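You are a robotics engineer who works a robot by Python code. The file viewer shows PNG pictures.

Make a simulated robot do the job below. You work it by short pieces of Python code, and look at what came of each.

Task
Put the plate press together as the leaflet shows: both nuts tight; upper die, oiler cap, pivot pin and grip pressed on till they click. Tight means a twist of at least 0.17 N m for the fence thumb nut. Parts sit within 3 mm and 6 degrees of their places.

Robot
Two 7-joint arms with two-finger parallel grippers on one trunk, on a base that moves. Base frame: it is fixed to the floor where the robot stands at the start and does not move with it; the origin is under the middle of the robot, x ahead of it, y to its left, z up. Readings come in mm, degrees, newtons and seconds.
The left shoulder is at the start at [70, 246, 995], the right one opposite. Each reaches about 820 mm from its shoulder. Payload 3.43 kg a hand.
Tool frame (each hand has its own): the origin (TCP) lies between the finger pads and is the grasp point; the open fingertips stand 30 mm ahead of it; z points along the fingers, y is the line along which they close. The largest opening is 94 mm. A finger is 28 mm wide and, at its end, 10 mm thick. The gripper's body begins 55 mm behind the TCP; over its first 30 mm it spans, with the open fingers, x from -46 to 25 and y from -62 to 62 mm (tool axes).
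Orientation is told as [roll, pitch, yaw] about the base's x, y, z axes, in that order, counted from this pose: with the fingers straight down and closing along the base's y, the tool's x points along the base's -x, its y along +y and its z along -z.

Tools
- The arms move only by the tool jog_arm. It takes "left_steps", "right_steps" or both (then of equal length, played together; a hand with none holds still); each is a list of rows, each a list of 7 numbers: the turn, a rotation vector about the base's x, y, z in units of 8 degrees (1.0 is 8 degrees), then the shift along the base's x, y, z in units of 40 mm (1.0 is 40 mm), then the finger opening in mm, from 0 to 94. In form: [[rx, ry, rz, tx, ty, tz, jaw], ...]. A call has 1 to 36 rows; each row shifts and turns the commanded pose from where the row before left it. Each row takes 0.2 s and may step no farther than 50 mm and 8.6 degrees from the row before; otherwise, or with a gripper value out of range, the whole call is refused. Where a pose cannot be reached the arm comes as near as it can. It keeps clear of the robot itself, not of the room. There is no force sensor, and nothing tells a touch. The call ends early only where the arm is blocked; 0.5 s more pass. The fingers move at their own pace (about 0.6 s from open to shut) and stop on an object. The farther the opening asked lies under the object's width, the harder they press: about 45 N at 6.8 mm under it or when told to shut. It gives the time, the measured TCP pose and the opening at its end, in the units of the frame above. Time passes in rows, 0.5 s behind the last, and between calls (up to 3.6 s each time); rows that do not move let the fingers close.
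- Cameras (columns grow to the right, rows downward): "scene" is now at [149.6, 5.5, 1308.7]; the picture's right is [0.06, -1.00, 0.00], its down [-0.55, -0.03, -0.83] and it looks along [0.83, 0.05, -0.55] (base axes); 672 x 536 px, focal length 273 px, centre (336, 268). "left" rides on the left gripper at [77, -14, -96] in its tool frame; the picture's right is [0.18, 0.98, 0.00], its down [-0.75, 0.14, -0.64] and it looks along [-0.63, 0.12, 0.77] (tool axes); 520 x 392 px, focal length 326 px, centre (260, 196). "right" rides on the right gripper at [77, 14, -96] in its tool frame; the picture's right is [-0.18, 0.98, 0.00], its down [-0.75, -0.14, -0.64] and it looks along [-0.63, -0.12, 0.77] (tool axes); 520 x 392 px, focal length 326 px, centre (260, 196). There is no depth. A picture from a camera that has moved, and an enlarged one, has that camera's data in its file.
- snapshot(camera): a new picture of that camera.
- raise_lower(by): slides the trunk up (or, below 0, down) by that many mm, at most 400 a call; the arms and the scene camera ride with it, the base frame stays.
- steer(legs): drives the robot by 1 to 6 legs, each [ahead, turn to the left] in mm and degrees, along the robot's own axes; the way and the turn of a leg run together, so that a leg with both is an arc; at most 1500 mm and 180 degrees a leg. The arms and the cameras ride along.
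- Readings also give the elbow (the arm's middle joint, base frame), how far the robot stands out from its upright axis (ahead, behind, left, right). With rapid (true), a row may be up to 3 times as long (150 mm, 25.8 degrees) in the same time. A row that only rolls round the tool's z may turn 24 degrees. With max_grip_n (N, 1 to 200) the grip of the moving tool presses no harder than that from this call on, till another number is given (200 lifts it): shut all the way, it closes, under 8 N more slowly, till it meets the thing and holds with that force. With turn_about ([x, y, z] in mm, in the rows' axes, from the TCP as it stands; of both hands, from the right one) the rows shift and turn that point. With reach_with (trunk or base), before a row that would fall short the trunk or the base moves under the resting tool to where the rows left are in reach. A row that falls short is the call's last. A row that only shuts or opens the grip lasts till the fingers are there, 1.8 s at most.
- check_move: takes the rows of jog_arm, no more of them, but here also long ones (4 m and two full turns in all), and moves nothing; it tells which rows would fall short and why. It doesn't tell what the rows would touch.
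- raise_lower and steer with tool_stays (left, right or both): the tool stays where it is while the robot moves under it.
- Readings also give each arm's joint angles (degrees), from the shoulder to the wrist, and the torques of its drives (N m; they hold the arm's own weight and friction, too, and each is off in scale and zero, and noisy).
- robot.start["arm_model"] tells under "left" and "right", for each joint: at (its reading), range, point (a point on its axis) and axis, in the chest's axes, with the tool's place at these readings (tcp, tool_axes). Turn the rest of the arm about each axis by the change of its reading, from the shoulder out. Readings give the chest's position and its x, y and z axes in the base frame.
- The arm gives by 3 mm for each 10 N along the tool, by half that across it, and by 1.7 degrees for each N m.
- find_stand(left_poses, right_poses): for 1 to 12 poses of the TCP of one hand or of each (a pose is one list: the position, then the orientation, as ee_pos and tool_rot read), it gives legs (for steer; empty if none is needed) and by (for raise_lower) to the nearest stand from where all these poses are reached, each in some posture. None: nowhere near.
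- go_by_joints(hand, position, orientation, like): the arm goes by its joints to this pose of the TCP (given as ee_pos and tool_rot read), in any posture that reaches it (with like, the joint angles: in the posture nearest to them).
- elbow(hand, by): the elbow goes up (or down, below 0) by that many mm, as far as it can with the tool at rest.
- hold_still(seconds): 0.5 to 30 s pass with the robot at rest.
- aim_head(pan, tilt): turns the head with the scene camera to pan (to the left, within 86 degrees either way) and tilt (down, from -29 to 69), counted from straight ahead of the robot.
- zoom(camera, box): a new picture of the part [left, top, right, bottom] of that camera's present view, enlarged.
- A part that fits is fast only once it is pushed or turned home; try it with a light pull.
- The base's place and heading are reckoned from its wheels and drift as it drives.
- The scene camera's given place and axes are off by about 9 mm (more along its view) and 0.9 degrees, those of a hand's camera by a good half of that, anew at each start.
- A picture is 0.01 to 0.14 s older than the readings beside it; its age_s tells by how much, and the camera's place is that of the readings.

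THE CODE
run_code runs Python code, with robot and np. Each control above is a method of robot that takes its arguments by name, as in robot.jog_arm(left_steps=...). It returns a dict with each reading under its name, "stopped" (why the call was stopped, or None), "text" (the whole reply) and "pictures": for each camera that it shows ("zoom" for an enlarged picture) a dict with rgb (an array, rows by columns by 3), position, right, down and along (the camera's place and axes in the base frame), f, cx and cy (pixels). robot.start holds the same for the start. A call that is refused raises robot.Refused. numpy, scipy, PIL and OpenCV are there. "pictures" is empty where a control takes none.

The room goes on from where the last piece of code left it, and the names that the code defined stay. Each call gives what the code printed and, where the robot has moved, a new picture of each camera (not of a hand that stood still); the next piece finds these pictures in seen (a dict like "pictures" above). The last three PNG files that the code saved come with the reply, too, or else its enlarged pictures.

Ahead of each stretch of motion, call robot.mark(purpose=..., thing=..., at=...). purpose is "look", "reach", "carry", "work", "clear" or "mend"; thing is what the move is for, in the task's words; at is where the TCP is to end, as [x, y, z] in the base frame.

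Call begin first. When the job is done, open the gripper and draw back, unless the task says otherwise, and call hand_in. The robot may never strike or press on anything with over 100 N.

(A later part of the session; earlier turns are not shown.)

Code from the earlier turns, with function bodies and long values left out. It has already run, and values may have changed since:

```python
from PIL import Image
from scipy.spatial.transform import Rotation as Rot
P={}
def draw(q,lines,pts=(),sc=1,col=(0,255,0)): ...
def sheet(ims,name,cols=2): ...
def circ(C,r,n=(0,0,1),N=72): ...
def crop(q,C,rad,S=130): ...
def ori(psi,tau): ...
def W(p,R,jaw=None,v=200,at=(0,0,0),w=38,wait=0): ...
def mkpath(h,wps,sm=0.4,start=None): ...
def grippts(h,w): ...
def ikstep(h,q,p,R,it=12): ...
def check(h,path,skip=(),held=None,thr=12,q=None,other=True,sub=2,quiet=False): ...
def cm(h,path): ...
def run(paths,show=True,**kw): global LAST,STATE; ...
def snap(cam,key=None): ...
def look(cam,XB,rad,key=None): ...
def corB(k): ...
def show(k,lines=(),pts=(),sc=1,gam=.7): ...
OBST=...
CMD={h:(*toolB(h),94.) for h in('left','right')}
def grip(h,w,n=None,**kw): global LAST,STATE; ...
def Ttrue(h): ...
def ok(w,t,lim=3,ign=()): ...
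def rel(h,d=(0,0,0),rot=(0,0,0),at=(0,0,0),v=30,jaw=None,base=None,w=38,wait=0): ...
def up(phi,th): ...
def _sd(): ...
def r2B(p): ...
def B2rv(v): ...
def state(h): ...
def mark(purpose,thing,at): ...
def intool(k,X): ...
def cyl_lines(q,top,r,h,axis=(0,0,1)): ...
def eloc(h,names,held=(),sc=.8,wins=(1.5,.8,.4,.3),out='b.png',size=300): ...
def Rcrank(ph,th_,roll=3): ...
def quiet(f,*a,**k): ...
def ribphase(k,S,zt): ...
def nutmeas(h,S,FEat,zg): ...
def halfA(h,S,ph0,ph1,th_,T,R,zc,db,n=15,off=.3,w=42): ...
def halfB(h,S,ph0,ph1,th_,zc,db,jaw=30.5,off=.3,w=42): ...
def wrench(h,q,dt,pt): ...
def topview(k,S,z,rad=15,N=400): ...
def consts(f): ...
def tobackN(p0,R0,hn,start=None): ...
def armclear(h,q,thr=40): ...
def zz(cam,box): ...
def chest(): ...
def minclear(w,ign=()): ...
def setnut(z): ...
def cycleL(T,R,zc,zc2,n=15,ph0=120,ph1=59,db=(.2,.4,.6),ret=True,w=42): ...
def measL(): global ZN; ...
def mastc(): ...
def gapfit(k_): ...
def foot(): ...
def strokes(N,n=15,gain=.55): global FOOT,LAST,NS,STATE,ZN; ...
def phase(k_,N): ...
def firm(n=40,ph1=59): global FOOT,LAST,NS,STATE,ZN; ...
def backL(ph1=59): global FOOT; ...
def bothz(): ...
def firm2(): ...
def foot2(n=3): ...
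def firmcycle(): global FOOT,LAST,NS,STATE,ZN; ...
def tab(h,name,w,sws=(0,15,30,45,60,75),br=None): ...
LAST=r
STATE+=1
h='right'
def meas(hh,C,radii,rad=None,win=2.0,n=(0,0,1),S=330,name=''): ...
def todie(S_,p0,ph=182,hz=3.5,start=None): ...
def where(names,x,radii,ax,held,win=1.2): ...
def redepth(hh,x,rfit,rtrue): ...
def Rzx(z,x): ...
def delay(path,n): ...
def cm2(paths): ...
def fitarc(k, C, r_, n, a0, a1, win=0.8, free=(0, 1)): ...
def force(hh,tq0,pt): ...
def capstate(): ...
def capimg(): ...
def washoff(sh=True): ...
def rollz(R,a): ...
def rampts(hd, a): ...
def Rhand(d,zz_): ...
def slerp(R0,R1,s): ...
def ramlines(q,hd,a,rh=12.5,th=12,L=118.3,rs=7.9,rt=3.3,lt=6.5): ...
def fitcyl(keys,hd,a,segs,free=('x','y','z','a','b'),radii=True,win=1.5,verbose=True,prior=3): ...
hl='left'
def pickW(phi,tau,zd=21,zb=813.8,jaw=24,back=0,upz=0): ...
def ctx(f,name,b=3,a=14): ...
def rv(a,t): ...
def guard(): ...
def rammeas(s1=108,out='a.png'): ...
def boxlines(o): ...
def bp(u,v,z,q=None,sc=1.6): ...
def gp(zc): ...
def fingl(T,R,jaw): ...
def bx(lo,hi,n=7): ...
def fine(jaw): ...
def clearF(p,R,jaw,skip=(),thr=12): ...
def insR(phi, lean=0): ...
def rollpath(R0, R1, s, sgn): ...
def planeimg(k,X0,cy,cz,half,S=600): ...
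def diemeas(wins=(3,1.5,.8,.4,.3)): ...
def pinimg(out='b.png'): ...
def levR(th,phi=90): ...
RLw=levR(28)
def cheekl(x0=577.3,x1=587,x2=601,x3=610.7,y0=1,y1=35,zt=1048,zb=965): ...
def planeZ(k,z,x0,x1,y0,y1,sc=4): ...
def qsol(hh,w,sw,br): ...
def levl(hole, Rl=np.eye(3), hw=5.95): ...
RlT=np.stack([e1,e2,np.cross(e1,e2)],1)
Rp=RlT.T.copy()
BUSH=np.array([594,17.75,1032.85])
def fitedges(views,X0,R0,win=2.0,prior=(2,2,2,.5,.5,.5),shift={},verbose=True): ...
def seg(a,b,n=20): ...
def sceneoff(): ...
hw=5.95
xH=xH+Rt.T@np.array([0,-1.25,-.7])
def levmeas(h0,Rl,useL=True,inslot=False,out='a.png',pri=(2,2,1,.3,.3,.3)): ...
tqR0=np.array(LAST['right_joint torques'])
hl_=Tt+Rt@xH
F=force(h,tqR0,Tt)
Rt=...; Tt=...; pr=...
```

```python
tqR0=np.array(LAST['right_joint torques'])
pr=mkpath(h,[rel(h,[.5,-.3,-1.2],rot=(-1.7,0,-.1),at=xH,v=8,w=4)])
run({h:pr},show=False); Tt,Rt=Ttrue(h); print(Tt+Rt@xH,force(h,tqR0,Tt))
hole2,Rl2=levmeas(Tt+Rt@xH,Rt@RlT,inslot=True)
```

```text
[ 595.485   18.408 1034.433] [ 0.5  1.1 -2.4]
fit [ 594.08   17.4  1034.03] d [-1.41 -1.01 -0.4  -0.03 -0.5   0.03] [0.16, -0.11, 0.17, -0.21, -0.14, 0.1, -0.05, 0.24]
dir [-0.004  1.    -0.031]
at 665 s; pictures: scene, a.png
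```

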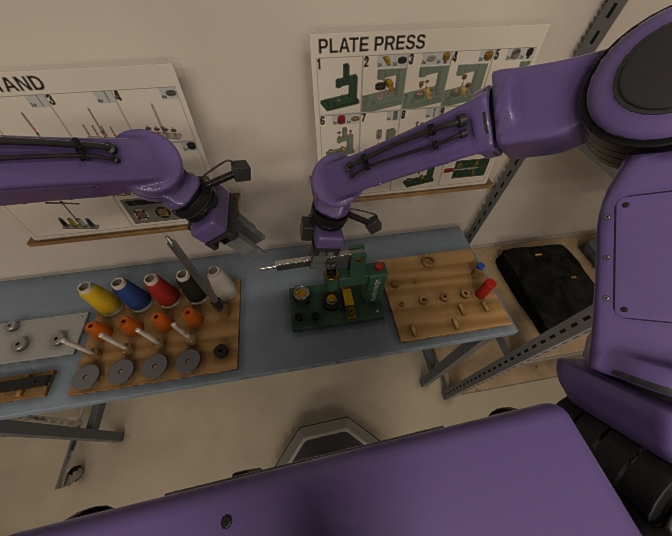

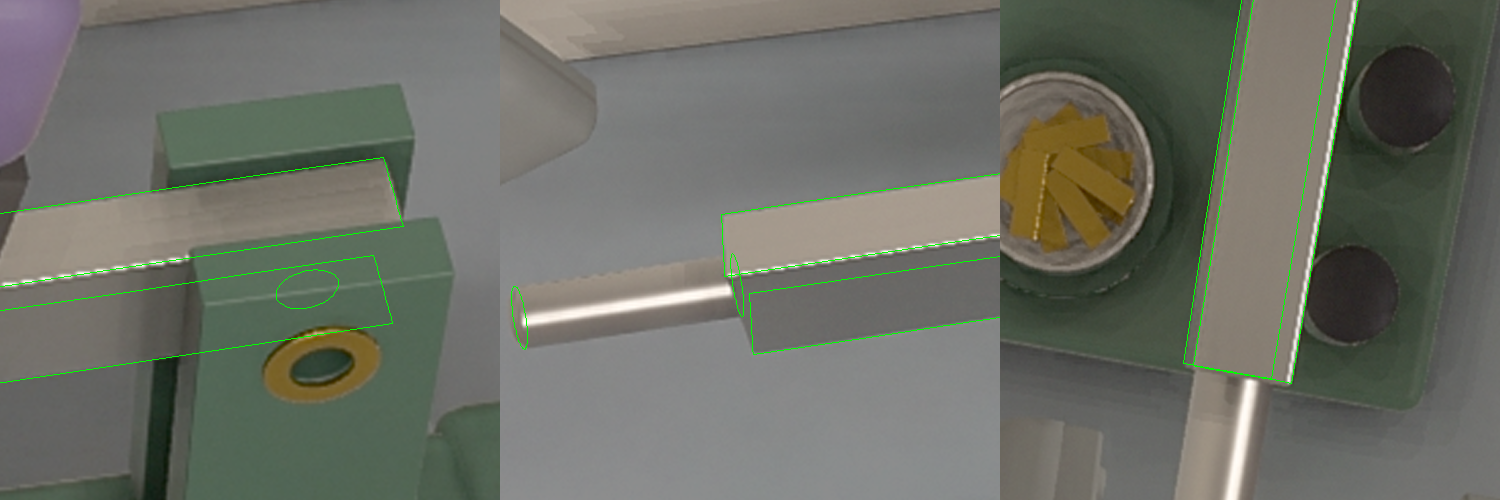

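```python
kr0=snap(h); Rl=Rl2
L=levl(hole2,Rl2)+[circ(np.array([594,75.55,1019.8]),13.85,(0,0,1)),circ(np.array([594,75.55,1007.8]),13.85,(0,0,1)),circ(np.array([593.87,75.86,968.5]),17,(0,0,1)),circ(np.array([554.1,170.35,846.8]),10.8,(0,0,1))]+cheekl(577.5,587.2,600.8,610.5,1,34.6,1047.8)
k1=look(h,np.array([592,66,1025.]),32); show(k1,L,sc=1.8,gam=.6).save('a.png')
ks2=look('scene',np.array([594,70,1015.]),30); draw(crop(corB(ks2),np.array([594,70,1015.]),32,700),L).save('b.png')
```

```text
at 665 s; pictures: a.png, b.png
```

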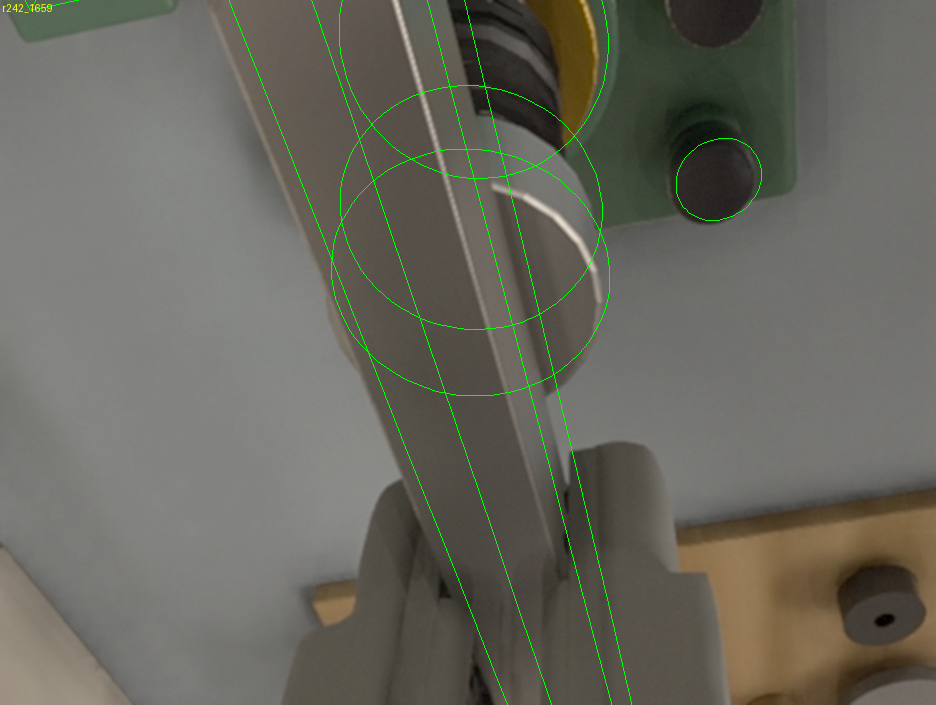

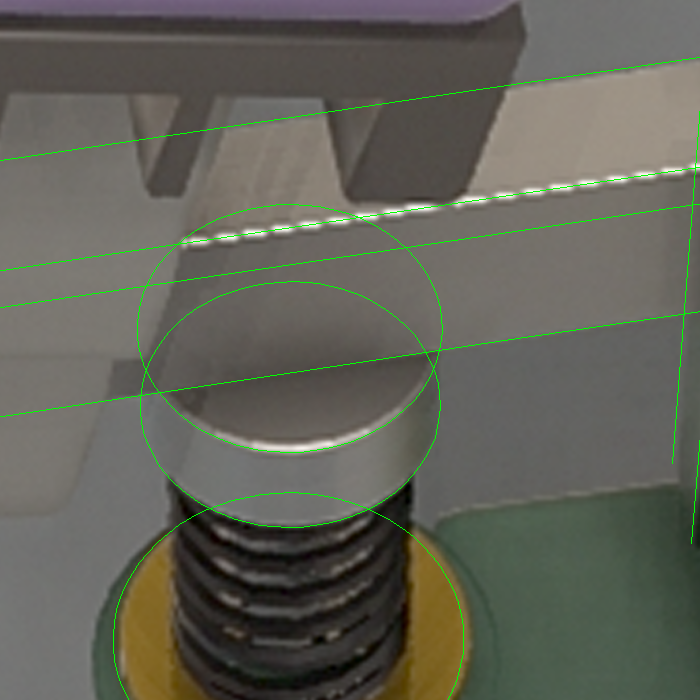

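```python
LG=hole2+Rl2@np.array([0,164,0.]); pLg=LG-16*RLw[:,2]; print(LG,pLg)
wl=W(pLg+[-.2,0,0],RLw,24,v=70); pl=mkpath(hl,[wl]); q,w=check(hl,pl,thr=40); t=cm(hl,pl)
GR=np.vstack(list(grippts(h,12).values()))@CMD[h][1].T+CMD[h][0]; GL=np.vstack(list(grippts(hl,24).values()))@RLw.T+pLg
print('hand-hand',np.linalg.norm(GR[:,None]-GL[None],axis=2).min(), 'cam-wrist',np.linalg.norm(GL-(CMD[h][0]-190*CMD[h][1][:,2]),axis=1).min()-50)
if ok(w,t,15):
    mark('reach','lever (far end, to hold it)',pLg)
    run({hl:pl})
    TLm,RLm=eloc(hl,['bd1P','ring0'],out='c.png',wins=(3,2,1,.5,.3)); print((LG-TLm)@RLm)
    k0=snap(hl); show(k0,levl(hole2,Rl2),sc=1.5).save('a.png')
```

```text
[ 593.472  181.322 1028.993] [ 593.472  188.834 1043.12 ]
left 9 rows; ik err 0.3 q [128.  20.  38. 103. -13. -40. 128.] elbow [ 402.  478. 1401.] | close: [((24.6, 9), ('hand', 'otherhand'))]
every row is in reach
hand-hand 23.828557410111948 cam-wrist 46.62557169796031
t 667.5 chest z 1248.0
left cmd [ 593.3  188.8 1043.1] [270. -28.   0.] err cam [ 1.3 -1.2 -1.8] ee [ 0.4 -1.6 -1.6] [-0.1 -0.4  0.3] grip 24.1 q [128, 20, 38, 103, -14, -39, 128] elbow [ 402.  477. 1401.]
left eloc true-cmd [ 0.19 -0.21 -0.33] [-0.   -0.21  0.23] prior chi2 12.3 {'bd1P': (13, 0.11), 'ring0': (47, 0.05)}
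[-0.027  0.074 15.607]
at 668 s; pictures: scene, left, c.png, a.png
```

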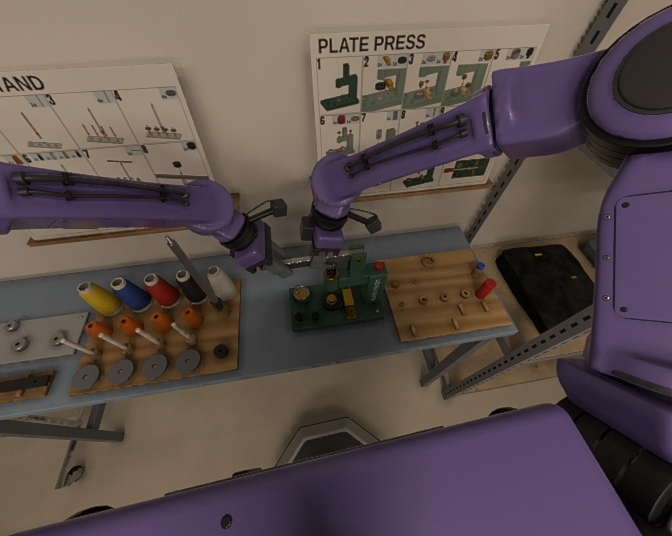

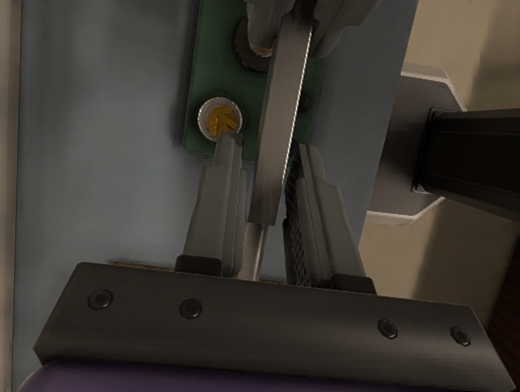

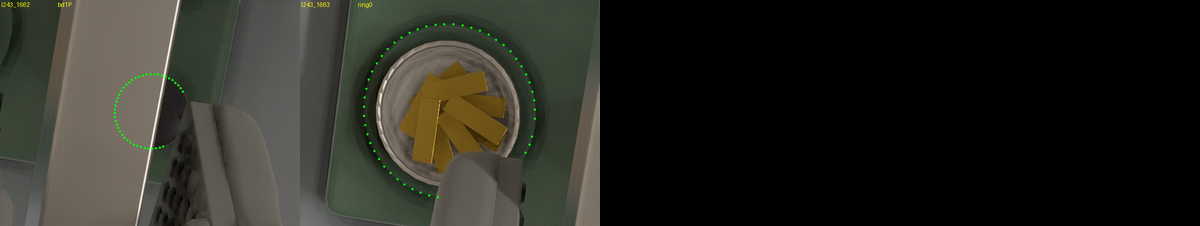

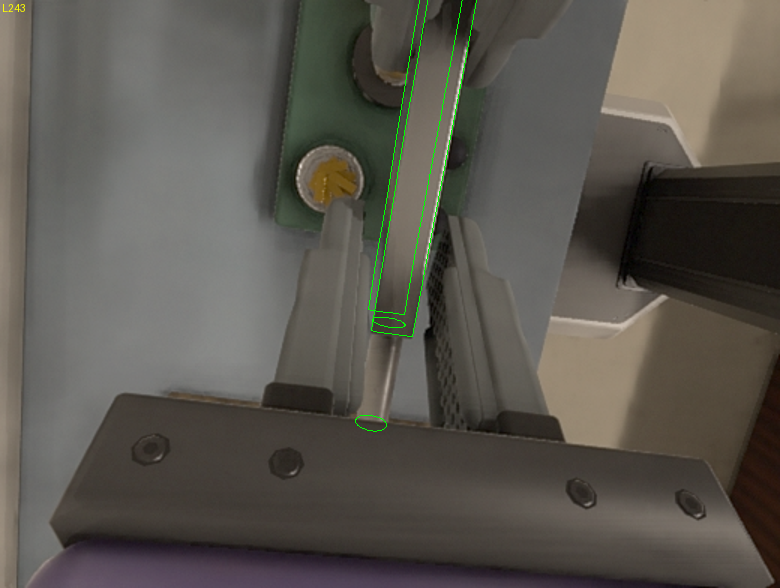

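```python
mark('work','lever (hold it)',pLg)
grip(hl,0,45); print(LAST['left_grip_width'])
ims=[]
for k_ in ['r14_97','s0b','s218_1508','s4t2']:
    qq=corB(k_); ims.append(draw(crop(qq,np.array([625.5,-377.2,842.]),32,480),cyl_lines(qq,np.array([625.5,-377.2,859.]),10.5,12,np.array([0,0,1.]))[:2]+[circ(np.array([625.5,-377.2,812.1]),10.5,(0,0,1))]))
sheet(ims,'a.png')
a=zz('scene',[318,160,368,200]); Image.fromarray(a).save('b.png')
```

```text
t 668.1 None
left cmd [ 593.3  188.8 1043.1] [270. -28.   0.] err cam [ 1.6 -1.  -1.4] ee [ 0.6 -1.5 -1.2] [-0.  -0.3  0.3] grip 16.0 q [128, 20, 38, 103, -14, -39, 128] elbow [ 402.  477. 1400.]
16.0
at 668 s; pictures: scene, left, a.png, b.png
```

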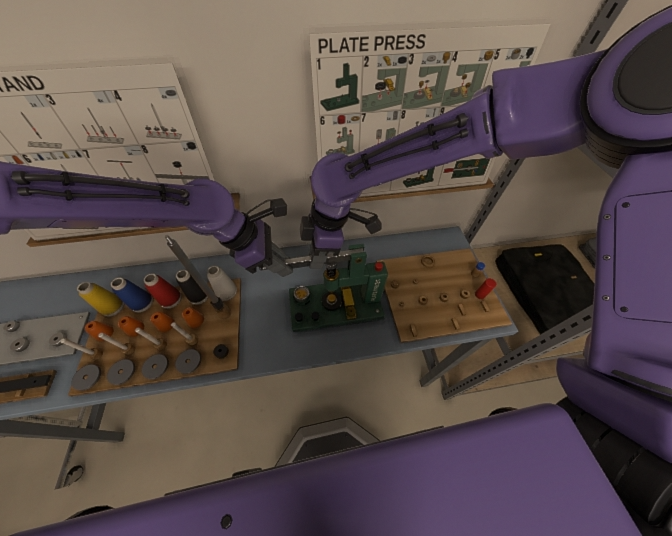

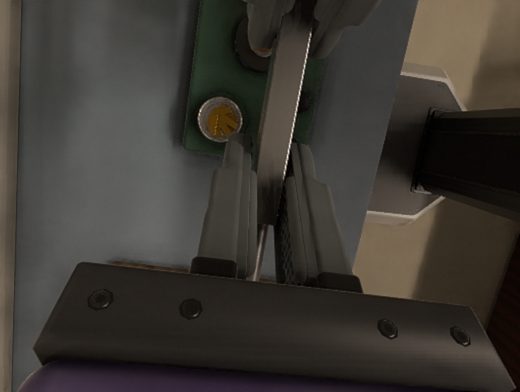

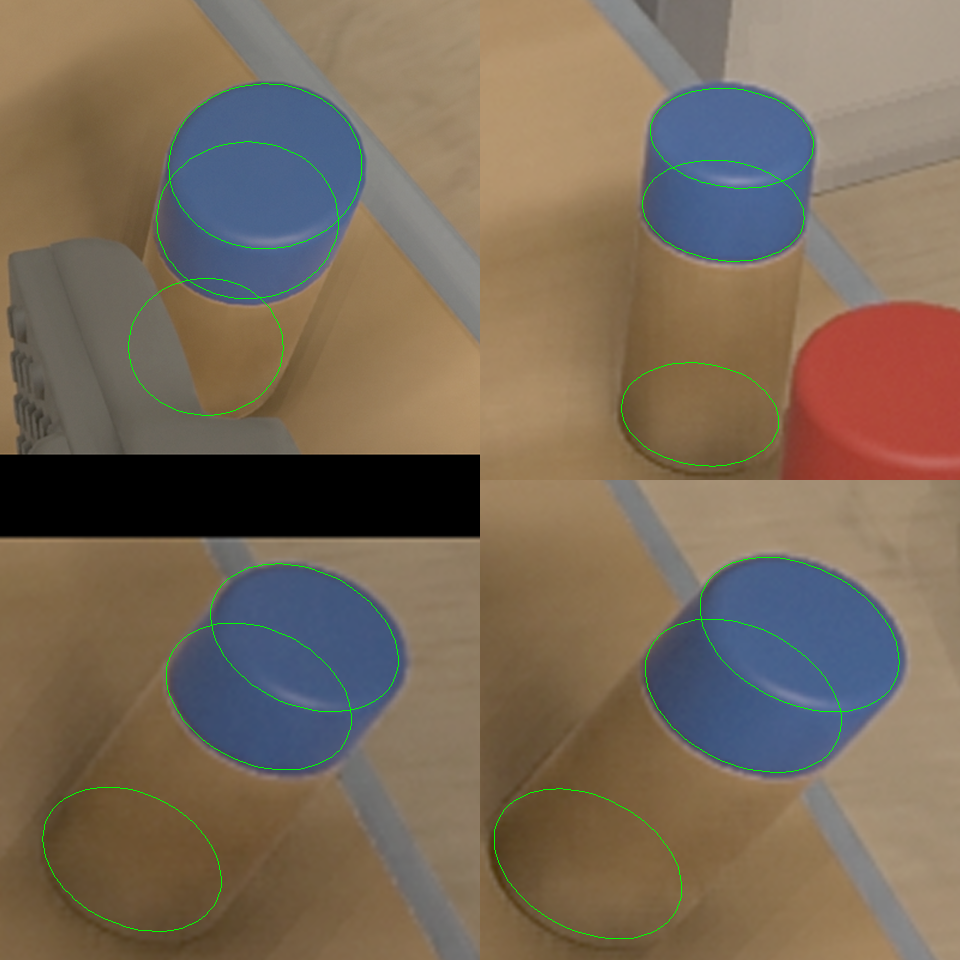

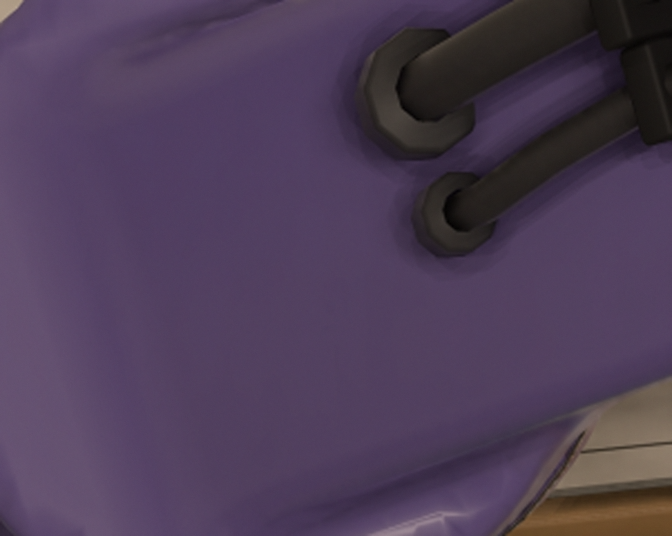

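```python
r_=robot.hold_still(seconds=0.5); LAST=r_; STATE+=1
print(LAST['left_grip_width'],LAST['right_grip_width'],LAST['time']); state(hl); state(h)
k0=snap(hl); Image.fromarray(P[k0]['rgb']).resize((780,588)).save('a.png')
```

```text
16.0 11.9 668.6
left cmd [ 593.3  188.8 1043.1] [270. -28.   0.] err cam [ 1.6 -1.  -1.4] ee [ 0.7 -1.5 -1.2] [-0.  -0.3  0.3] grip 16.0 q [128, 20, 38, 103, -14, -39, 128] elbow [ 402.  477. 1400.]
right cmd [ 594.1  105.4 1049. ] [270.1  13.2   0. ] err cam [-1.  -0.   2.2] ee [ 0.5 -1.9  1.8] [0.  0.3 0. ] grip 11.9 q [132, 14, 37, 102, -22, -49, -31] elbow [ 417. -152. 1422.]
at 669 s; pictures: scene, a.png
```

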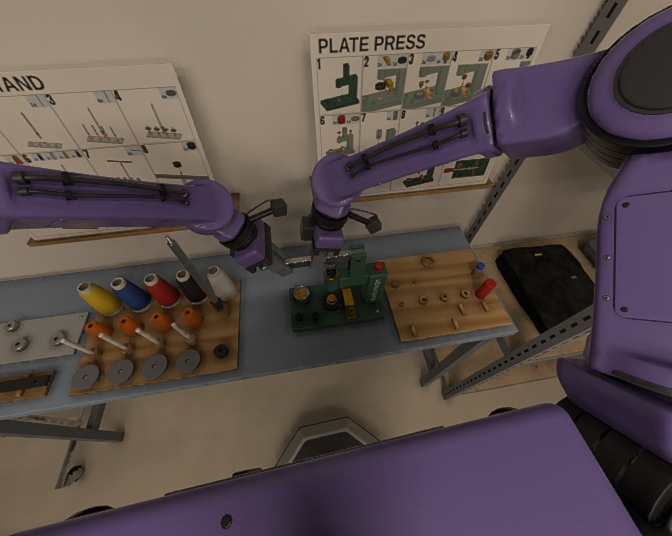

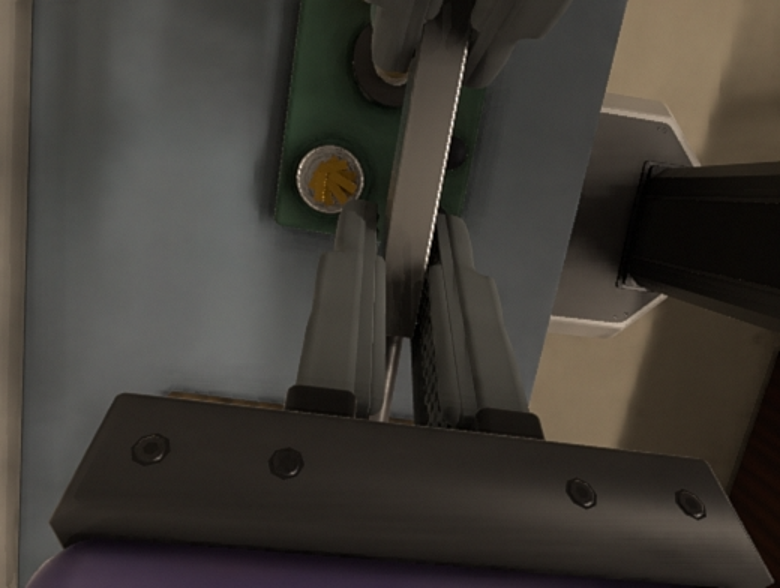

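```python
def pinR(al,az):
    # pin axis = +X'; camera side at azimuth az (0 up, 90 left, -90 right); al>0: hand leans toward the camera side
    e=np.array([0,np.sin(np.radians(az)),np.cos(np.radians(az))]);a=np.array([1.,0,0]);c_,s_=np.cos(np.radians(al)),np.sin(np.radians(al))
    return Rzx(c_*a-s_*e,s_*a+c_*e)
for al,az in [(0,0),(15,0),(15,-45),(15,-90),(0,90),(-12,90),(0,-90)]:
    R=pinR(al,az)
    for nm,xh in (('pre',530),('end',570)):
        tab(h,'%d %d %s'%(al,az,nm),W(np.array([xh,17.75,1032.85])-25*R[:,2],R),(30,50,70,90))
for psi in (180,225,270):
    R=ori(psi,15); tab(h,'pick %d'%psi,W(np.array([625.5,-377.2,855])-25*R[:,2],R),(0,15,30,45))
```

```text
0 0 pre 90:78 39 47 138 -155 -148 -4 | 90:78 39 47 138 -97 148 53
0 0 end 30:113 -2 23 134 -102 -151 47 | 30:113 -2 23 134 -48 151 102 | 50:104 14 29 134 -117 -155 32 | 50:104 14 29 134 -70 155 79 | 70:93 30 39 134 -142 -146 6 | 70:93 30 39 134 -79 145 69 | 90:75 44 55 134 -83 130 65
15 0 pre 
15 0 end 
15 -45 pre 
15 -45 end 
15 -90 pre 
15 -90 end 30:113 11 15 137 -145 -136 116 | 30:113 11 15 137 -68 136 -166 | 90:70 60 59 137 156 -92 50
0 90 pre 90:78 39 47 138 -155 -148 -94 | 90:78 39 47 138 -97 148 -36
0 90 end 30:113 -2 23 134 -102 -151 -42 | 30:113 -2 23 134 -48 151 12 | 50:104 14 29 134 -117 -155 -57 | 50:104 14 29 134 -70 155 -10 | 70:93 30 39 134 -142 -146 -83 | 70:93 30 39 134 -79 145 -20 | 90:75 44 55 134 -83 130 -24
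-12 90 pre 
-12 90 end 30:112 8 17 137 -136 -140 -58 | 30:112 8 17 137 -65 140 12 | 50:105 26 23 137 -158 -130 -82 | 50:105 26 23 137 -73 130 2 | 70:94 43 35 137 -76 116 -4 | 90:71 57 57 137 -78 99 -8
0 -90 pre 90:78 39 47 138 -155 -148 85 | 90:78 39 47 138 -97 148 143
0 -90 end 30:113 -2 23 134 -102 -151 137 | 30:113 -2 23 134 -48 151 -167 | 50:104 14 29 134 -117 -155 122 | 70:93 30 39 134 -142 -146 96 | 70:93 30 39 134 -79 145 159 | 90:75 44 55 134 -83 130 155
pick 180 0:119 33 -17 84 32 -22 -54 | 0:119 33 -17 84 -158 22 113 | 15:122 44 -8 84 -7 -20 -25 | 30:123 55 0 84 -39 -26 0 | 30:123 55 0 84 126 26 165 | 45:121 65 13 84 -59 -35 13
pick 225 0:114 37 -15 73 36 -42 -92 | 15:117 46 -5 73 12 -40 -79 | 30:116 56 5 73 -11 -42 -64 | 30:116 56 5 73 146 42 93 | 45:112 65 21 73 -31 -47 -52 | 45:112 65 21 73 124 47 102
pick 270 0:105 37 -9 57 32 -63 -119 | 15:106 45 2 57 13 -63 -111 | 15:106 45 2 57 159 63 34 | 30:104 53 17 57 -3 -64 -102 | 30:104 53 17 57 140 64 42 | 45:98 60 35 57 -19 -68 -94 | 45:98 60 35 57 122 68 47
at 669 s; pictures: none, as the robot has not moved
```

```python
def longchk(hh,poses,jaw=30.):
    p,R,_=CMD[hh];rows=[]
    for p1,R1 in poses:
        rows.append([*map(float,B2rv(np.degrees(Rot.from_matrix(R1@R.T).as_rotvec()))/8),*map(float,B2rv(np.array(p1)-p)/40),jaw]);p,R=np.array(p1,float),R1
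    return robot.check_move(**{hh+'_steps':rows})['text']
PINp=np.array([625.5,-377.2,859.])
def pinroute(psi,az,mid):
    Rk=ori(psi,0);Ri=pinR(0,az);pk=PINp+[0,0,18.5]
    return [W(pk+[0,0,45],Rk,0,v=120)]+[W(m_,slerp(Rk,Ri,s_),0,v=200) for m_,s_ in mid]+[W([507,17.75,1032.85],Ri,0,v=100),W([546,17.75,1032.85],Ri,0,v=100)],Rk,pk
p0,R0,_=CMD[h]
for psi,az in [(270,-90),(225,-90),(180,90),(180,0),(225,0),(270,0),(135,90)]:
    wps,Rk,pk=pinroute(psi,az,[([540,-200,965],.35),([490,-60,990],.72)])
    pa=mkpath(h,[W(p0+[0,-10,50],R0,30),W([560,-150,1060],slerp(R0,Rk,.5),30),W(pk+[0,0,60],Rk,30),W(pk,Rk,30)])
    pb=mkpath(h,wps,start=pa[-1]); q=np.array(LAST['right_joint angles']);Q=[]
    for a,b,_ in pa[1:]+pb[1:]: q,e=ikstep(h,q,a,b);Q.append([*q,e])
    Q=np.array(Q); allp=pa[1:]+pb[1:]; sub=allp[1::2]+[allp[-1]]
    print(psi,az,len(allp),'pick',Q[len(pa)-2].round(),'end',Q[-1].round(),'min',Q.min(0).round(),'max',Q.max(0).round()); print('    ',longchk(h,[(a,b) for a,b,_ in sub][:36])[:300])
```

```text
270 -90 38 pick [110.  55.  19.  71. -37. -55. -81.   0.] end [ 150.  144.   -3.  142. -154.  -27.  -70.  113.] min [ 110.   15.  -24.   71. -154.  -82.  -87.    0.] max [170. 144.  38. 142. -20.  -6.  20. 129.]
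     right hand would fall short: row 14, 15, 16, 17, 18, 19, 20 (row 14: joint 4 at its end (1 is at the shoulder); short by 24.0 mm and 5.0 degrees; another posture of the arm reaches the last pose; with reach_with the robot looks for a place from which the rows are in reach)
225 -90 39 pick [113.  49.  10.  71. -27. -51. -42.   0.] end [ 119.  -17.   20.  135.  -26.  140. -145.    0.] min [ 113.  -23.  -24.   71.  -61.  -55. -145.    0.] max [157.  50.  38. 143.   7. 146. -17.  37.]
     right hand would fall short: row 14, 15, 16, 17, 18, 19, 20 (row 14: joint 4 at its end (1 is at the shoulder); short by 12.0 mm and 3.0 degrees; another posture of the arm reaches the last pose; with reach_with the robot looks for a place from which the rows are in reach)
180 90 40 pick [114.  42.   0.  71. -13. -47.  -6.   0.] end [170. 143. -45. 135. -86.  69. -31.   0.] min [114.  15. -51.  71. -90. -54. -31.   0.] max [170. 143.  37. 142. -13.  77.   0.  32.]
     right hand would fall short: row 15, 16, 17, 18, 19, 20, 21 (row 15: joint 4 at its end (1 is at the shoulder); short by 7.0 mm and 2.0 degrees; another posture of the arm reaches the last pose; with reach_with the robot looks for a place from which the rows are in reach)
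180 0 48 pick [114.  42.   0.  71. -13. -47.  -6.   0.] end [170. 144. -44. 135. 132. -69. -83.   0.] min [114.  15. -50.  71. -25. -75. -83.   0.] max [170. 144.  37. 142. 132. -28.  11.   0.]
     every row is in reach
225 0 44 pick [113.  49.  10.  71. -27. -51. -42.   0.] end [ 149.  -21.   11.  144.  -15.   75. -165.  125.] min [ 113.  -21.  -24.   71.  -69.  -55. -165.    0.] max [157.  50.  38. 144.  38.  98.  -7. 134.]
     every row is in reach
270 0 40 pick [110.  55.  19.  71. -37. -55. -81.   0.] end [ 112.   -0.   24.  135. -105. -152.   46.    0.] min [ 110.  -11.   -7.   71. -128. -162.  -81.    0.] max [155.  57.  38. 143. -20. -32.  68.  17.]
     right hand would fall short: row 15, 16, 17, 18 (row 15: joint 4 at its end (1 is at the shoulder); short by 30.0 mm and 9.0 degrees; another posture of the arm reaches the last pose; with reach_with the robot looks for a place from which the rows are in reach)
135 90 44 pick [113.  35.  -9.  71.   4. -44.  29.   0.] end [ 79.  42.  51. 135. -83. 133. -24.   0.] min [ 75.  15. -20.  71. -92. -54. -31.   0.] max [159.  75.  52. 143.   4. 139.  30.  31.]
     right hand would fall short: row 17, 18, 19, 20, 21, 22, 23 (row 17: joint 4 at its end (1 is at the shoulder); short by 24.0 mm and 6.0 degrees; another posture of the arm reaches the last pose; with reach_with the robot looks for a place from which the rows are in reach)
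at 669 s; pictures: scene
```

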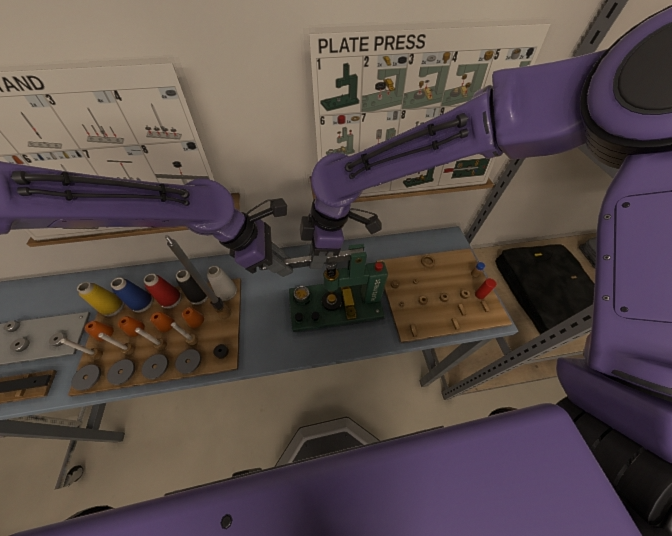

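```python
DCH=np.zeros(3); c0,Rc0=chest(); fwd=Rc0[:,0]*[1,1,0]; print(c0,fwd, r2B(c0) if True else 0, r2B(c0+100*fwd)-r2B(c0))
TANG=np.array([593.3,231.,1026.5])
def gripR(beta,tl=0):
    # tool x toward +Y' (closed end); tool z pitched down by beta; tl: lean of tool z toward the hole end
    z=np.array([np.cos(np.radians(beta)),0,-np.sin(np.radians(beta))]);x=np.array([0,1.,0]);c_,s_=np.cos(np.radians(tl)),np.sin(np.radians(tl))
    return Rzx(c_*z-s_*x,x)
for bk,dz in ((120,0),(120,-100),(170,-60)):
    DCH=-bk*fwd+[0,0,dz]; print('== back',bk,'dz',dz)
    R=pinR(0,90)
    tab(h,'pin pre',W([500,17.75,1032.85],R),(20,40,60,80)); tab(h,'pin end',W([548,17.75,1032.85],R),(20,40,60,80))
    tab(hl,'left hold',W(pLg,RLw),(15,30,45),br=-1)
    R=up(155,88); tab(h,'grip pick',W(np.array([553,-360,864])-12*R[:,2],R),(-20,0,20,40))
    for beta in (0,30,60):
        R=gripR(beta); tab(h,'grip pre b%d'%beta,W(TANG+[0,56,0]-12*R[:,2],R),(30,50,70,90))
DCH=np.zeros(3)
```

```text
[ 110.841  137.762 1248.   ] [ 0.999  0.037 -0.   ] [ 158.371   78.242 1248.   ] [ 92.12  -38.902   0.   ]
== back 120 dz 0
pin pre 20:117 -4 19 124 -122 -123 -60 | 20:117 -4 19 124 -28 123 33 | 40:110 12 27 124 -134 -127 -74 | 40:110 12 27 124 -44 127 14 | 60:99 28 38 124 -150 -124 -93 | 60:99 28 38 124 -57 124 0 | 80:82 41 55 124 -65 115 -10
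pin end 20:116 -1 19 116 -131 -112 -69 | 20:116 -1 19 116 -24 112 36 | 40:109 14 28 116 -143 -114 -84 | 40:109 14 28 116 -38 114 20 | 60:98 29 42 116 -157 -111 -101 | 60:98 29 42 116 -50 111 5 | 80:80 40 60 116 -58 103 -5
left hold 15:121 -2 18 67 32 -60 105 | 30:117 5 31 67 12 -59 115 | 45:111 12 44 67 -5 -60 125
grip pick -20:84 16 -11 82 -138 -99 43 | -20:84 16 -11 82 -20 99 161 | 0:86 30 1 82 -152 -100 31 | 0:86 30 1 82 -34 100 149 | 20:83 44 18 82 -47 97 138 | 40:72 56 40 82 -58 90 129
grip pre b0 70:81 -15 58 65 -146 -102 -117 | 70:81 -15 58 65 -30 102 -1 | 90:70 -10 72 65 -45 101 -11
grip pre b30 50:103 -16 53 71 -108 -77 -134 | 50:103 -16 53 71 27 77 2 | 70:91 -10 66 71 -118 -86 -139 | 70:91 -10 66 71 10 86 -9 | 90:79 -7 80 71 -130 -93 -146 | 90:79 -7 80 71 -6 93 -22
grip pre b60 50:104 -17 56 54 74 69 -31 | 70:95 -13 71 54 53 80 -36 | 90:85 -11 86 54 32 90 -43
== back 120 dz -100
pin pre 20:137 2 25 135 -125 -109 -73 | 20:137 2 25 135 -16 109 35 | 40:128 19 32 135 -133 -115 -87 | 40:128 19 32 135 -30 115 15 | 60:115 34 43 135 -144 -116 -104 | 60:115 34 43 135 -42 116 -2 | 80:94 46 61 135 -158 -112 -123 | 80:94 46 61 135 -51 112 -17
pin end 20:135 3 23 126 -132 -100 -80 | 20:135 3 23 126 -15 100 37 | 40:126 20 32 126 -140 -104 -94 | 40:126 20 32 126 -26 104 19 | 60:113 35 45 126 -150 -105 -111 | 60:113 35 45 126 -37 105 2 | 80:93 46 65 126 -45 101 -12
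left hold 15:130 -1 20 66 34 -71 115 | 30:126 6 33 66 16 -70 123 | 45:121 13 46 66 0 -72 132
grip pick -20:104 13 -19 101 -140 -99 45 | -20:104 13 -19 101 -22 99 164 | 0:109 29 -9 101 -152 -100 31 | 0:109 29 -9 101 -34 100 149 | 20:110 45 0 101 -45 97 136 | 40:106 62 15 101 -53 90 125
grip pre b0 50:104 -16 54 77 -125 -101 -114 | 50:104 -16 54 77 -8 101 2 | 70:92 -10 66 77 -139 -105 -123 | 70:92 -10 66 77 -26 105 -11 | 90:79 -6 79 77 -154 -105 -135 | 90:79 -6 79 77 -41 105 -22
grip pre b30 50:113 -12 61 76 -99 -80 -141 | 50:113 -12 61 76 34 80 -7 | 70:101 -7 74 76 -109 -91 -144 | 70:101 -7 74 76 16 91 -19 | 90:88 -5 88 76 -120 -100 -150 | 90:88 -5 88 76 -2 100 -32
grip pre b60 50:114 -15 62 54 77 79 -41 | 70:104 -12 78 54 55 90 -45 | 90:94 -11 93 54 33 100 -52
== back 170 dz -60
pin pre 20:127 1 21 122 -132 -105 -75 | 20:127 1 21 122 -19 105 37 | 40:119 17 30 122 -141 -109 -90 | 40:119 17 30 122 -31 109 19 | 60:107 32 43 122 -153 -108 -107 | 60:107 32 43 122 -42 108 3 | 80:88 43 63 122 -50 102 -9
pin end 20:125 2 21 113 -138 -95 -81 | 20:125 2 21 113 -16 95 40 | 40:117 18 31 113 -147 -98 -96 | 40:117 18 31 113 -27 98 23 | 60:105 31 46 113 -158 -97 -112 | 60:105 31 46 113 -37 97 8 | 80:86 41 67 113 -45 92 -5
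left hold 15:115 -4 18 44 36 -79 117 | 30:112 0 32 44 19 -79 123 | 45:108 5 46 44 4 -80 129
grip pick -20:95 12 -16 85 -141 -89 39 | -20:95 12 -16 85 -13 89 166 | 0:97 26 -3 85 -152 -91 27 | 0:97 26 -3 85 -27 91 152 | 20:96 41 11 85 -38 89 140 | 40:88 54 30 85 -48 84 130
grip pre b0 70:86 -14 63 60 -148 -92 -127 | 70:86 -14 63 60 -23 92 -2 | 90:75 -10 78 60 -38 91 -12
grip pre b30 50:105 -16 56 61 -103 -71 -148 | 50:105 -16 56 61 36 71 -8 | 70:95 -11 70 61 -115 -80 -152 | 70:95 -11 70 61 18 80 -18 | 90:84 -9 85 61 -127 -86 -158 | 90:84 -9 85 61 1 86 -28
grip pre b60
at 669 s; pictures: none, as the robot has not moved
```

```python
OBST['leverP']=('b',[588,5,1016],[600,198,1045]); OBST['tangP']=('b',[588,198,1021],[599,232,1034])
Rk=ori(175,0); pk=PINp+[0,0,18.5]; hovP=W(pk+[0,0,32],Rk,34,v=130)
p0,R0,_=CMD[h]
pa=[(p0,R0,0.),(p0,R0,32.),(p0,R0,32.)]+mkpath(h,[W(p0-42*R0[:,2],R0,32,v=100),W([575,-30,1105],slerp(R0,Rk,.25),32,v=220),W([605,-290,1010],slerp(R0,Rk,.8),34,v=260),hovP],start=(p0,R0,32.))[1:]
q,w=check(h,pa,skip=('leverP',),thr=30); t=cm(h,pa); q,w2=check(h,pa[5:],thr=30,q=np.array(LAST['right_joint angles']))
```

```text
right 22 rows; ik err 0.2 q [120.  41.  -4.  74. -12. -49.  -0.] elbow [ 398. -291. 1331.] | close: [((12.8, 22), ('body', 'shelf')), ((12.8, 22), ('wrist', 'shelf')), ((13.1, 3), ('tip', 'ramP')), ((15.3, 7), ('tip', 'cheeks')), ((17.9, 2), ('fing', 'ramP')), ((19.3, 2), ('tip', 'springP')), ((21.6, 22), ('tip', 'pin')), ((23.6, 4), ('hand', 'otherhand')), ((29.7, 22), ('fing', 'shelf'))]
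every row is in reach
right 17 rows; ik err 0.1 q [120.  41.  -4.  74. -12. -49.  -0.] elbow [ 398. -291. 1331.] | close: [((12.8, 17), ('body', 'shelf')), ((12.8, 17), ('wrist', 'shelf')), ((13.2, 1), ('tip', 'leverP')), ((15.3, 2), ('tip', 'cheeks')), ((21.6, 17), ('tip', 'pin')), ((29.7, 17), ('fing', 'shelf')), ((29.8, 1), ('fing', 'leverP'))]
at 669 s; pictures: scene
```

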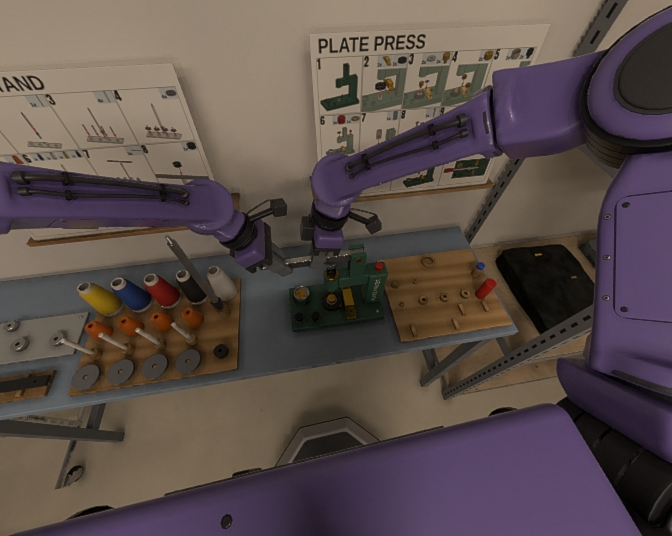

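```python
mark('clear','lever',hovP['p'])
grip(h,32); print(LAST['left_grip_width'])
state(hl)
def levmeas2(h0,Rl,out='a.png',pri=(1,2,2,.6,.3,.3),s1=36):
    so=quiet(sceneoff)
    ks2=look('scene',h0+[0,15,0],50); ks3=look('scene',h0+[0,135,0],50)
    vs=[(ks2,[seg([hw,-10,11],[hw,s1,11],20),seg([-hw,25,-11],[-hw,40,-11],8),seg([-1,-12.5,11],[4,-12.5,11],8)]),
        (ks3,[seg([hw,118,11],[hw,135,11]),seg([-hw,115,-11],[-hw,135,-11])])]
    hole2,Rl2=fitedges(vs,h0,Rl,shift={ks2:so,ks3:so},prior=pri,win=2.); print('dir',Rl2[:,1].round(4))
    ims=[draw(crop(corB(ks2),h0+[0,15,0],40,600),levl(hole2+so,Rl2)),draw(crop(corB(ks3),h0+[0,150,0],50,600),levl(hole2+so,Rl2))]
    sheet(ims,out,2); return hole2,Rl2
hole3,Rl3=levmeas2(hole2,Rl2,pri=(.3,2,2,.6,.05,.1))
```

```text
t 669.2 None
right cmd [ 594.1  105.4 1049. ] [270.1  13.2   0. ] err cam [-1.7  1.3 -0. ] ee [-0.6  0.3  0.8] [ 0.1 -0.2  0.1] grip 32.0 q [133, 14, 37, 103, -23, -48, -31] elbow [ 415. -150. 1424.]
16.0
left cmd [ 593.3  188.8 1043.1] [270. -28.   0.] err cam [ 0.6 -0.9 -1.2] ee [ 0.6 -1.6 -1.1] [ 0.  -0.3  0.4] grip 16.0 q [128, 20, 38, 103, -14, -39, 128] elbow [ 403.  477. 1400.]
fit [ 594.5    17.29 1033.11] d [ 0.42 -0.11 -0.92  0.36 -0.03 -0.07] [0.08, -0.37, -0.01, 0.18, -0.18]
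dir [-0.003  1.    -0.024]
at 669 s; pictures: scene, right, a.png
```

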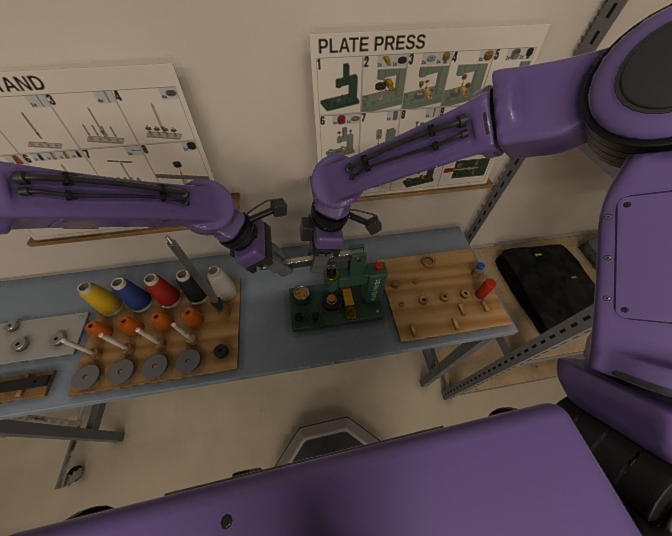

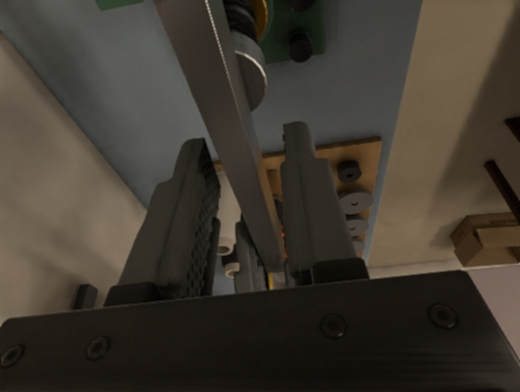

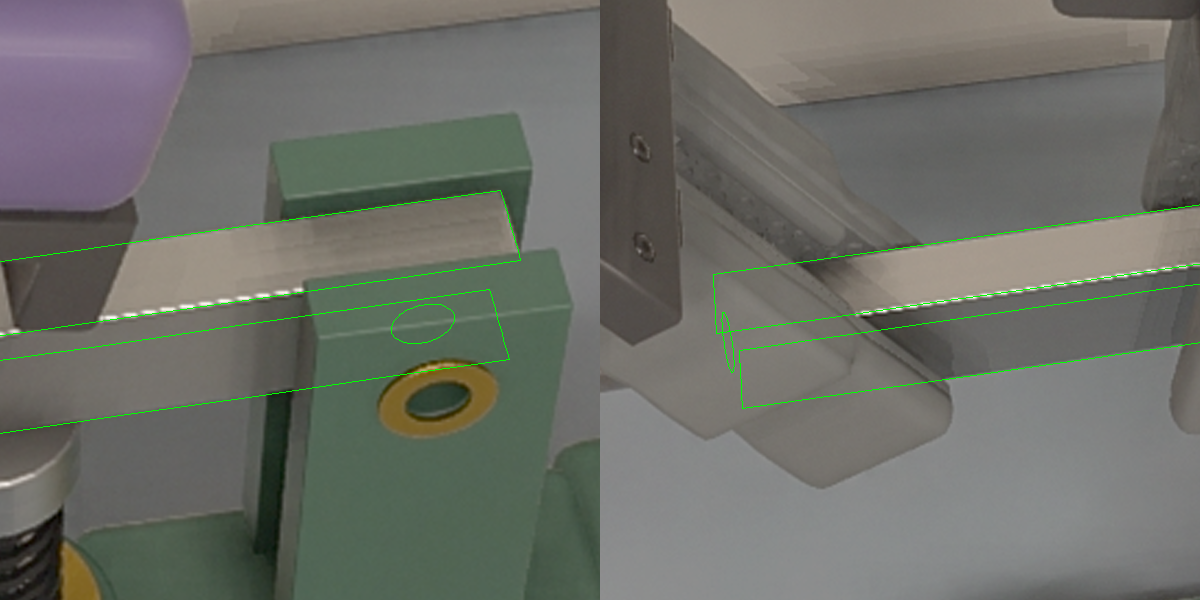

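```python
pa=mkpath(h,[W(p0-42*R0[:,2],R0,32,v=100),W([575,-30,1108],slerp(R0,Rk,.25),32,v=220),W([605,-290,1010],slerp(R0,Rk,.8),34,v=260),hovP])
q,w=check(h,pa,skip=('leverP',),thr=15); t=cm(h,pa)
if ok(w,t,10):
    mark('reach','pivot pin',pk)
    run({h:pa})
    T,R=eloc(h,['h20','h21','h10','h11'],out=None,wins=(3,1.5,.8,.4,.3))
    kz=look(h,PINp-[0,0,10],26)
    Hp,Ap,rp=fitcyl([(kz,[0,1])],PINp,[0,0,1.],[('c',.7,.7,10.8),('c',12.5,12.5,10.8)],win=1.5)
    show(kz,cyl_lines(corB(kz),Hp,rp[0],12.5,Ap),sc=1.5).save('a.png')
```

```text
right 20 rows; ik err 0.2 q [120.  41.  -4.  74. -12. -49.  -0.] elbow [ 398. -291. 1331.] | close: [((12.8, 20), ('body', 'shelf')), ((12.8, 20), ('wrist', 'shelf')), ((13.1, 1), ('tip', 'ramP'))]
every row is in reach
t 673.6 chest z 1247.5
right cmd [ 625.5 -377.2  909.5] [175.   0.   0.] err cam [-1.4  0.   0.3] ee [-1.  -0.1 -0.6] [-0.1  0.2  0. ] grip 33.9 q [120, 41, -4, 74, -12, -49, 0] elbow [ 399. -289. 1331.]
h20 hidden
h21 hidden
h10 hidden
h11 hidden
right eloc true-cmd [-0.56  0.02  0.16] [-0.07  0.12  0.02] prior chi2 2.6 {}
fit [ 623.49 -377.31  864.82] [ 0.01  -0.007  1.   ] [10.54 10.53] med 0.76
at 674 s; pictures: scene, right, a.png
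```

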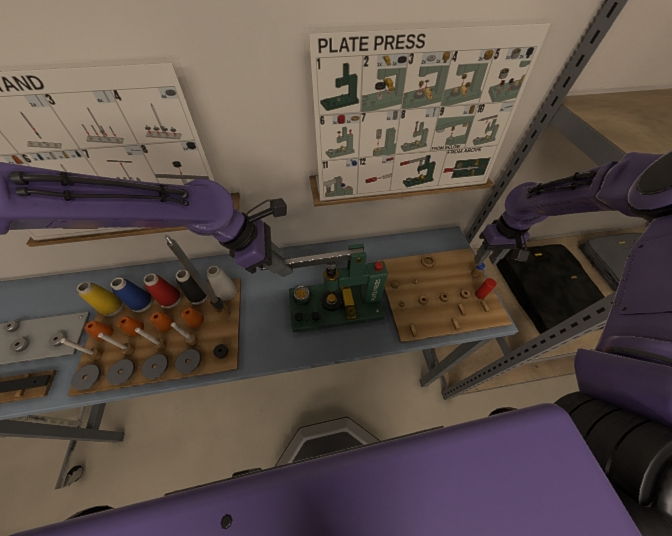

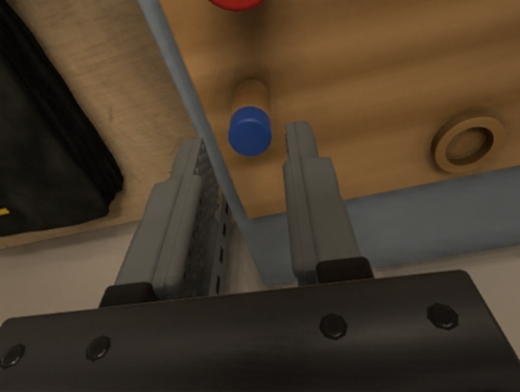

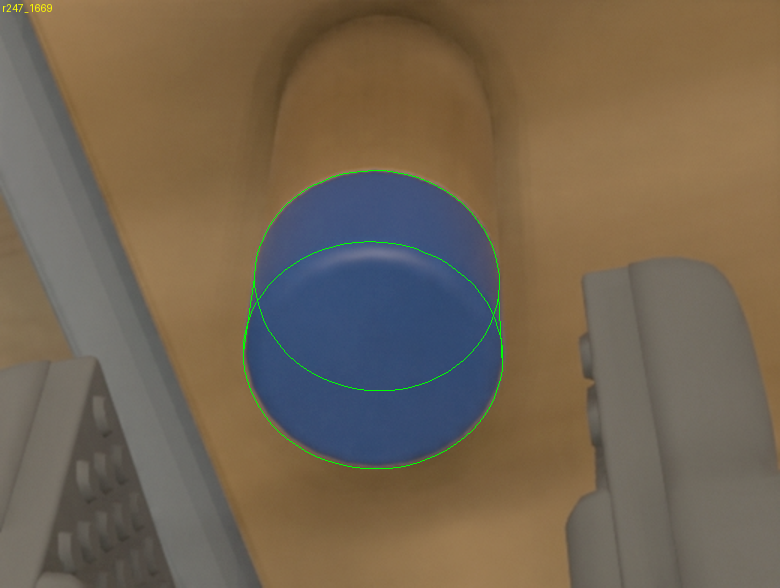

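```python
ks1=look('scene',PINp-[0,0,10],30)
cs=lambda r,z,a0,a1:(lambda t:np.stack([r*np.cos(t),r*np.sin(t),np.full(len(t),z)],1))(np.radians(np.linspace(a0,a1,24)))
for r0 in (10.8,11.0,11.2):
  for th in (12,13,14):
    X,_=quiet(fitedges,[(kz,[cs(r0,-1.,-80,80),cs(r0,-th+.5,100,260)]),(ks1,[cs(r0,-1.,-130,20),cs(r0,-th+.5,50,200)])],PINp+[.3,-.2,1],np.eye(3),win=1.5,prior=(3,3,3,1e-4,1e-4,1e-4))
    print(r0,th,end=' '); X,_=fitedges([(kz,[cs(r0,-1.,-80,80),cs(r0,-th+.5,100,260)]),(ks1,[cs(r0,-1.,-130,20),cs(r0,-th+.5,50,200)])],X,np.eye(3),win=.8,prior=(3,3,3,1e-4,1e-4,1e-4))
```

```text
10.8 12 fit [ 625.45 -377.97  859.6 ] d [-0.   -0.07 -0.14 -0.   -0.   -0.  ] [-0.21, 0.02, -0.16, -0.69]
10.8 13 fit [ 625.91 -378.13  859.45] d [-0.06 -0.01 -0.09 -0.   -0.   -0.  ] [-0.16, 0.03, -0.11, -0.48]
10.8 14 fit [ 626.25 -378.41  859.28] d [-0.   -0.09 -0.22 -0.   -0.   -0.  ] [-0.22, 0.08, 0.08, -0.16]
11.0 12 fit [ 625.85 -378.14  859.13] d [-0.05  0.03  0.13 -0.   -0.   -0.  ] [-0.22, 0.03, -0.14, -0.67]
11.0 13 fit [ 626.33 -378.34  858.93] d [ 0.14 -0.02 -0.18 -0.   -0.    0.  ] [-0.22, 0.06, -0.08, -0.44]
11.0 14 fit [ 626.48 -378.43  859.2 ] d [-0.04  0.   -0.08  0.   -0.    0.  ] [-0.08, 0.16, 0.11, -0.2]
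11.2 12 fit [ 626.17 -378.42  858.56] d [-0.05 -0.1  -0.16 -0.   -0.   -0.  ] [-0.21, 0.07, -0.08, -0.48]
11.2 13 fit [ 626.54 -378.55  858.56] d [-0.03 -0.05 -0.14  0.   -0.   -0.  ] [-0.12, 0.14, -0.02, -0.23]
11.2 14 fit [ 626.62 -378.65  858.81] d [-0.14 -0.02  0.04  0.   -0.   -0.  ] [-0.01, 0.19, 0.22, 0.04]
at 674 s; pictures: 2885_zoom.png
```

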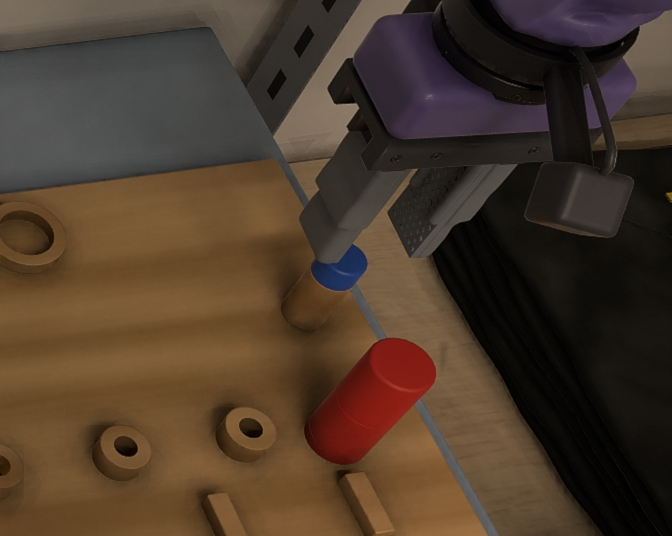

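```python
PINp=np.array([626.5,-378.5,859.]); pk=PINp+[0,0,18.2]
pr=mkpath(h,[W(pk+[.5,0,0],Rk,31,v=55)])
run({h:pr},show=False); Tt,Rt=Ttrue(h); print(Tt-pk)
kz=look(h,PINp-[0,0,6],22)
X,_=fitedges([(kz,[cs(11.1,-1.,-60,60),cs(11.1,-13.5,110,250)])],PINp,np.eye(3),win=2,prior=(3,3,.3,1e-4,1e-4,1e-4)); print(intool(kz,X))
show(kz,cyl_lines(corB(kz),X,11.1,14,np.array([0,0,1.])),sc=1.5).save('a.png')
```

```text
[-0.179  2.05   0.87 ]
fit [ 626.34 -377.63  859.02] d [-0.16  0.87  0.02  0.   -0.    0.  ] [-0.01, -0.0]
[-0.217 -1.102 19.054]
at 675 s; pictures: scene, right, a.png
```

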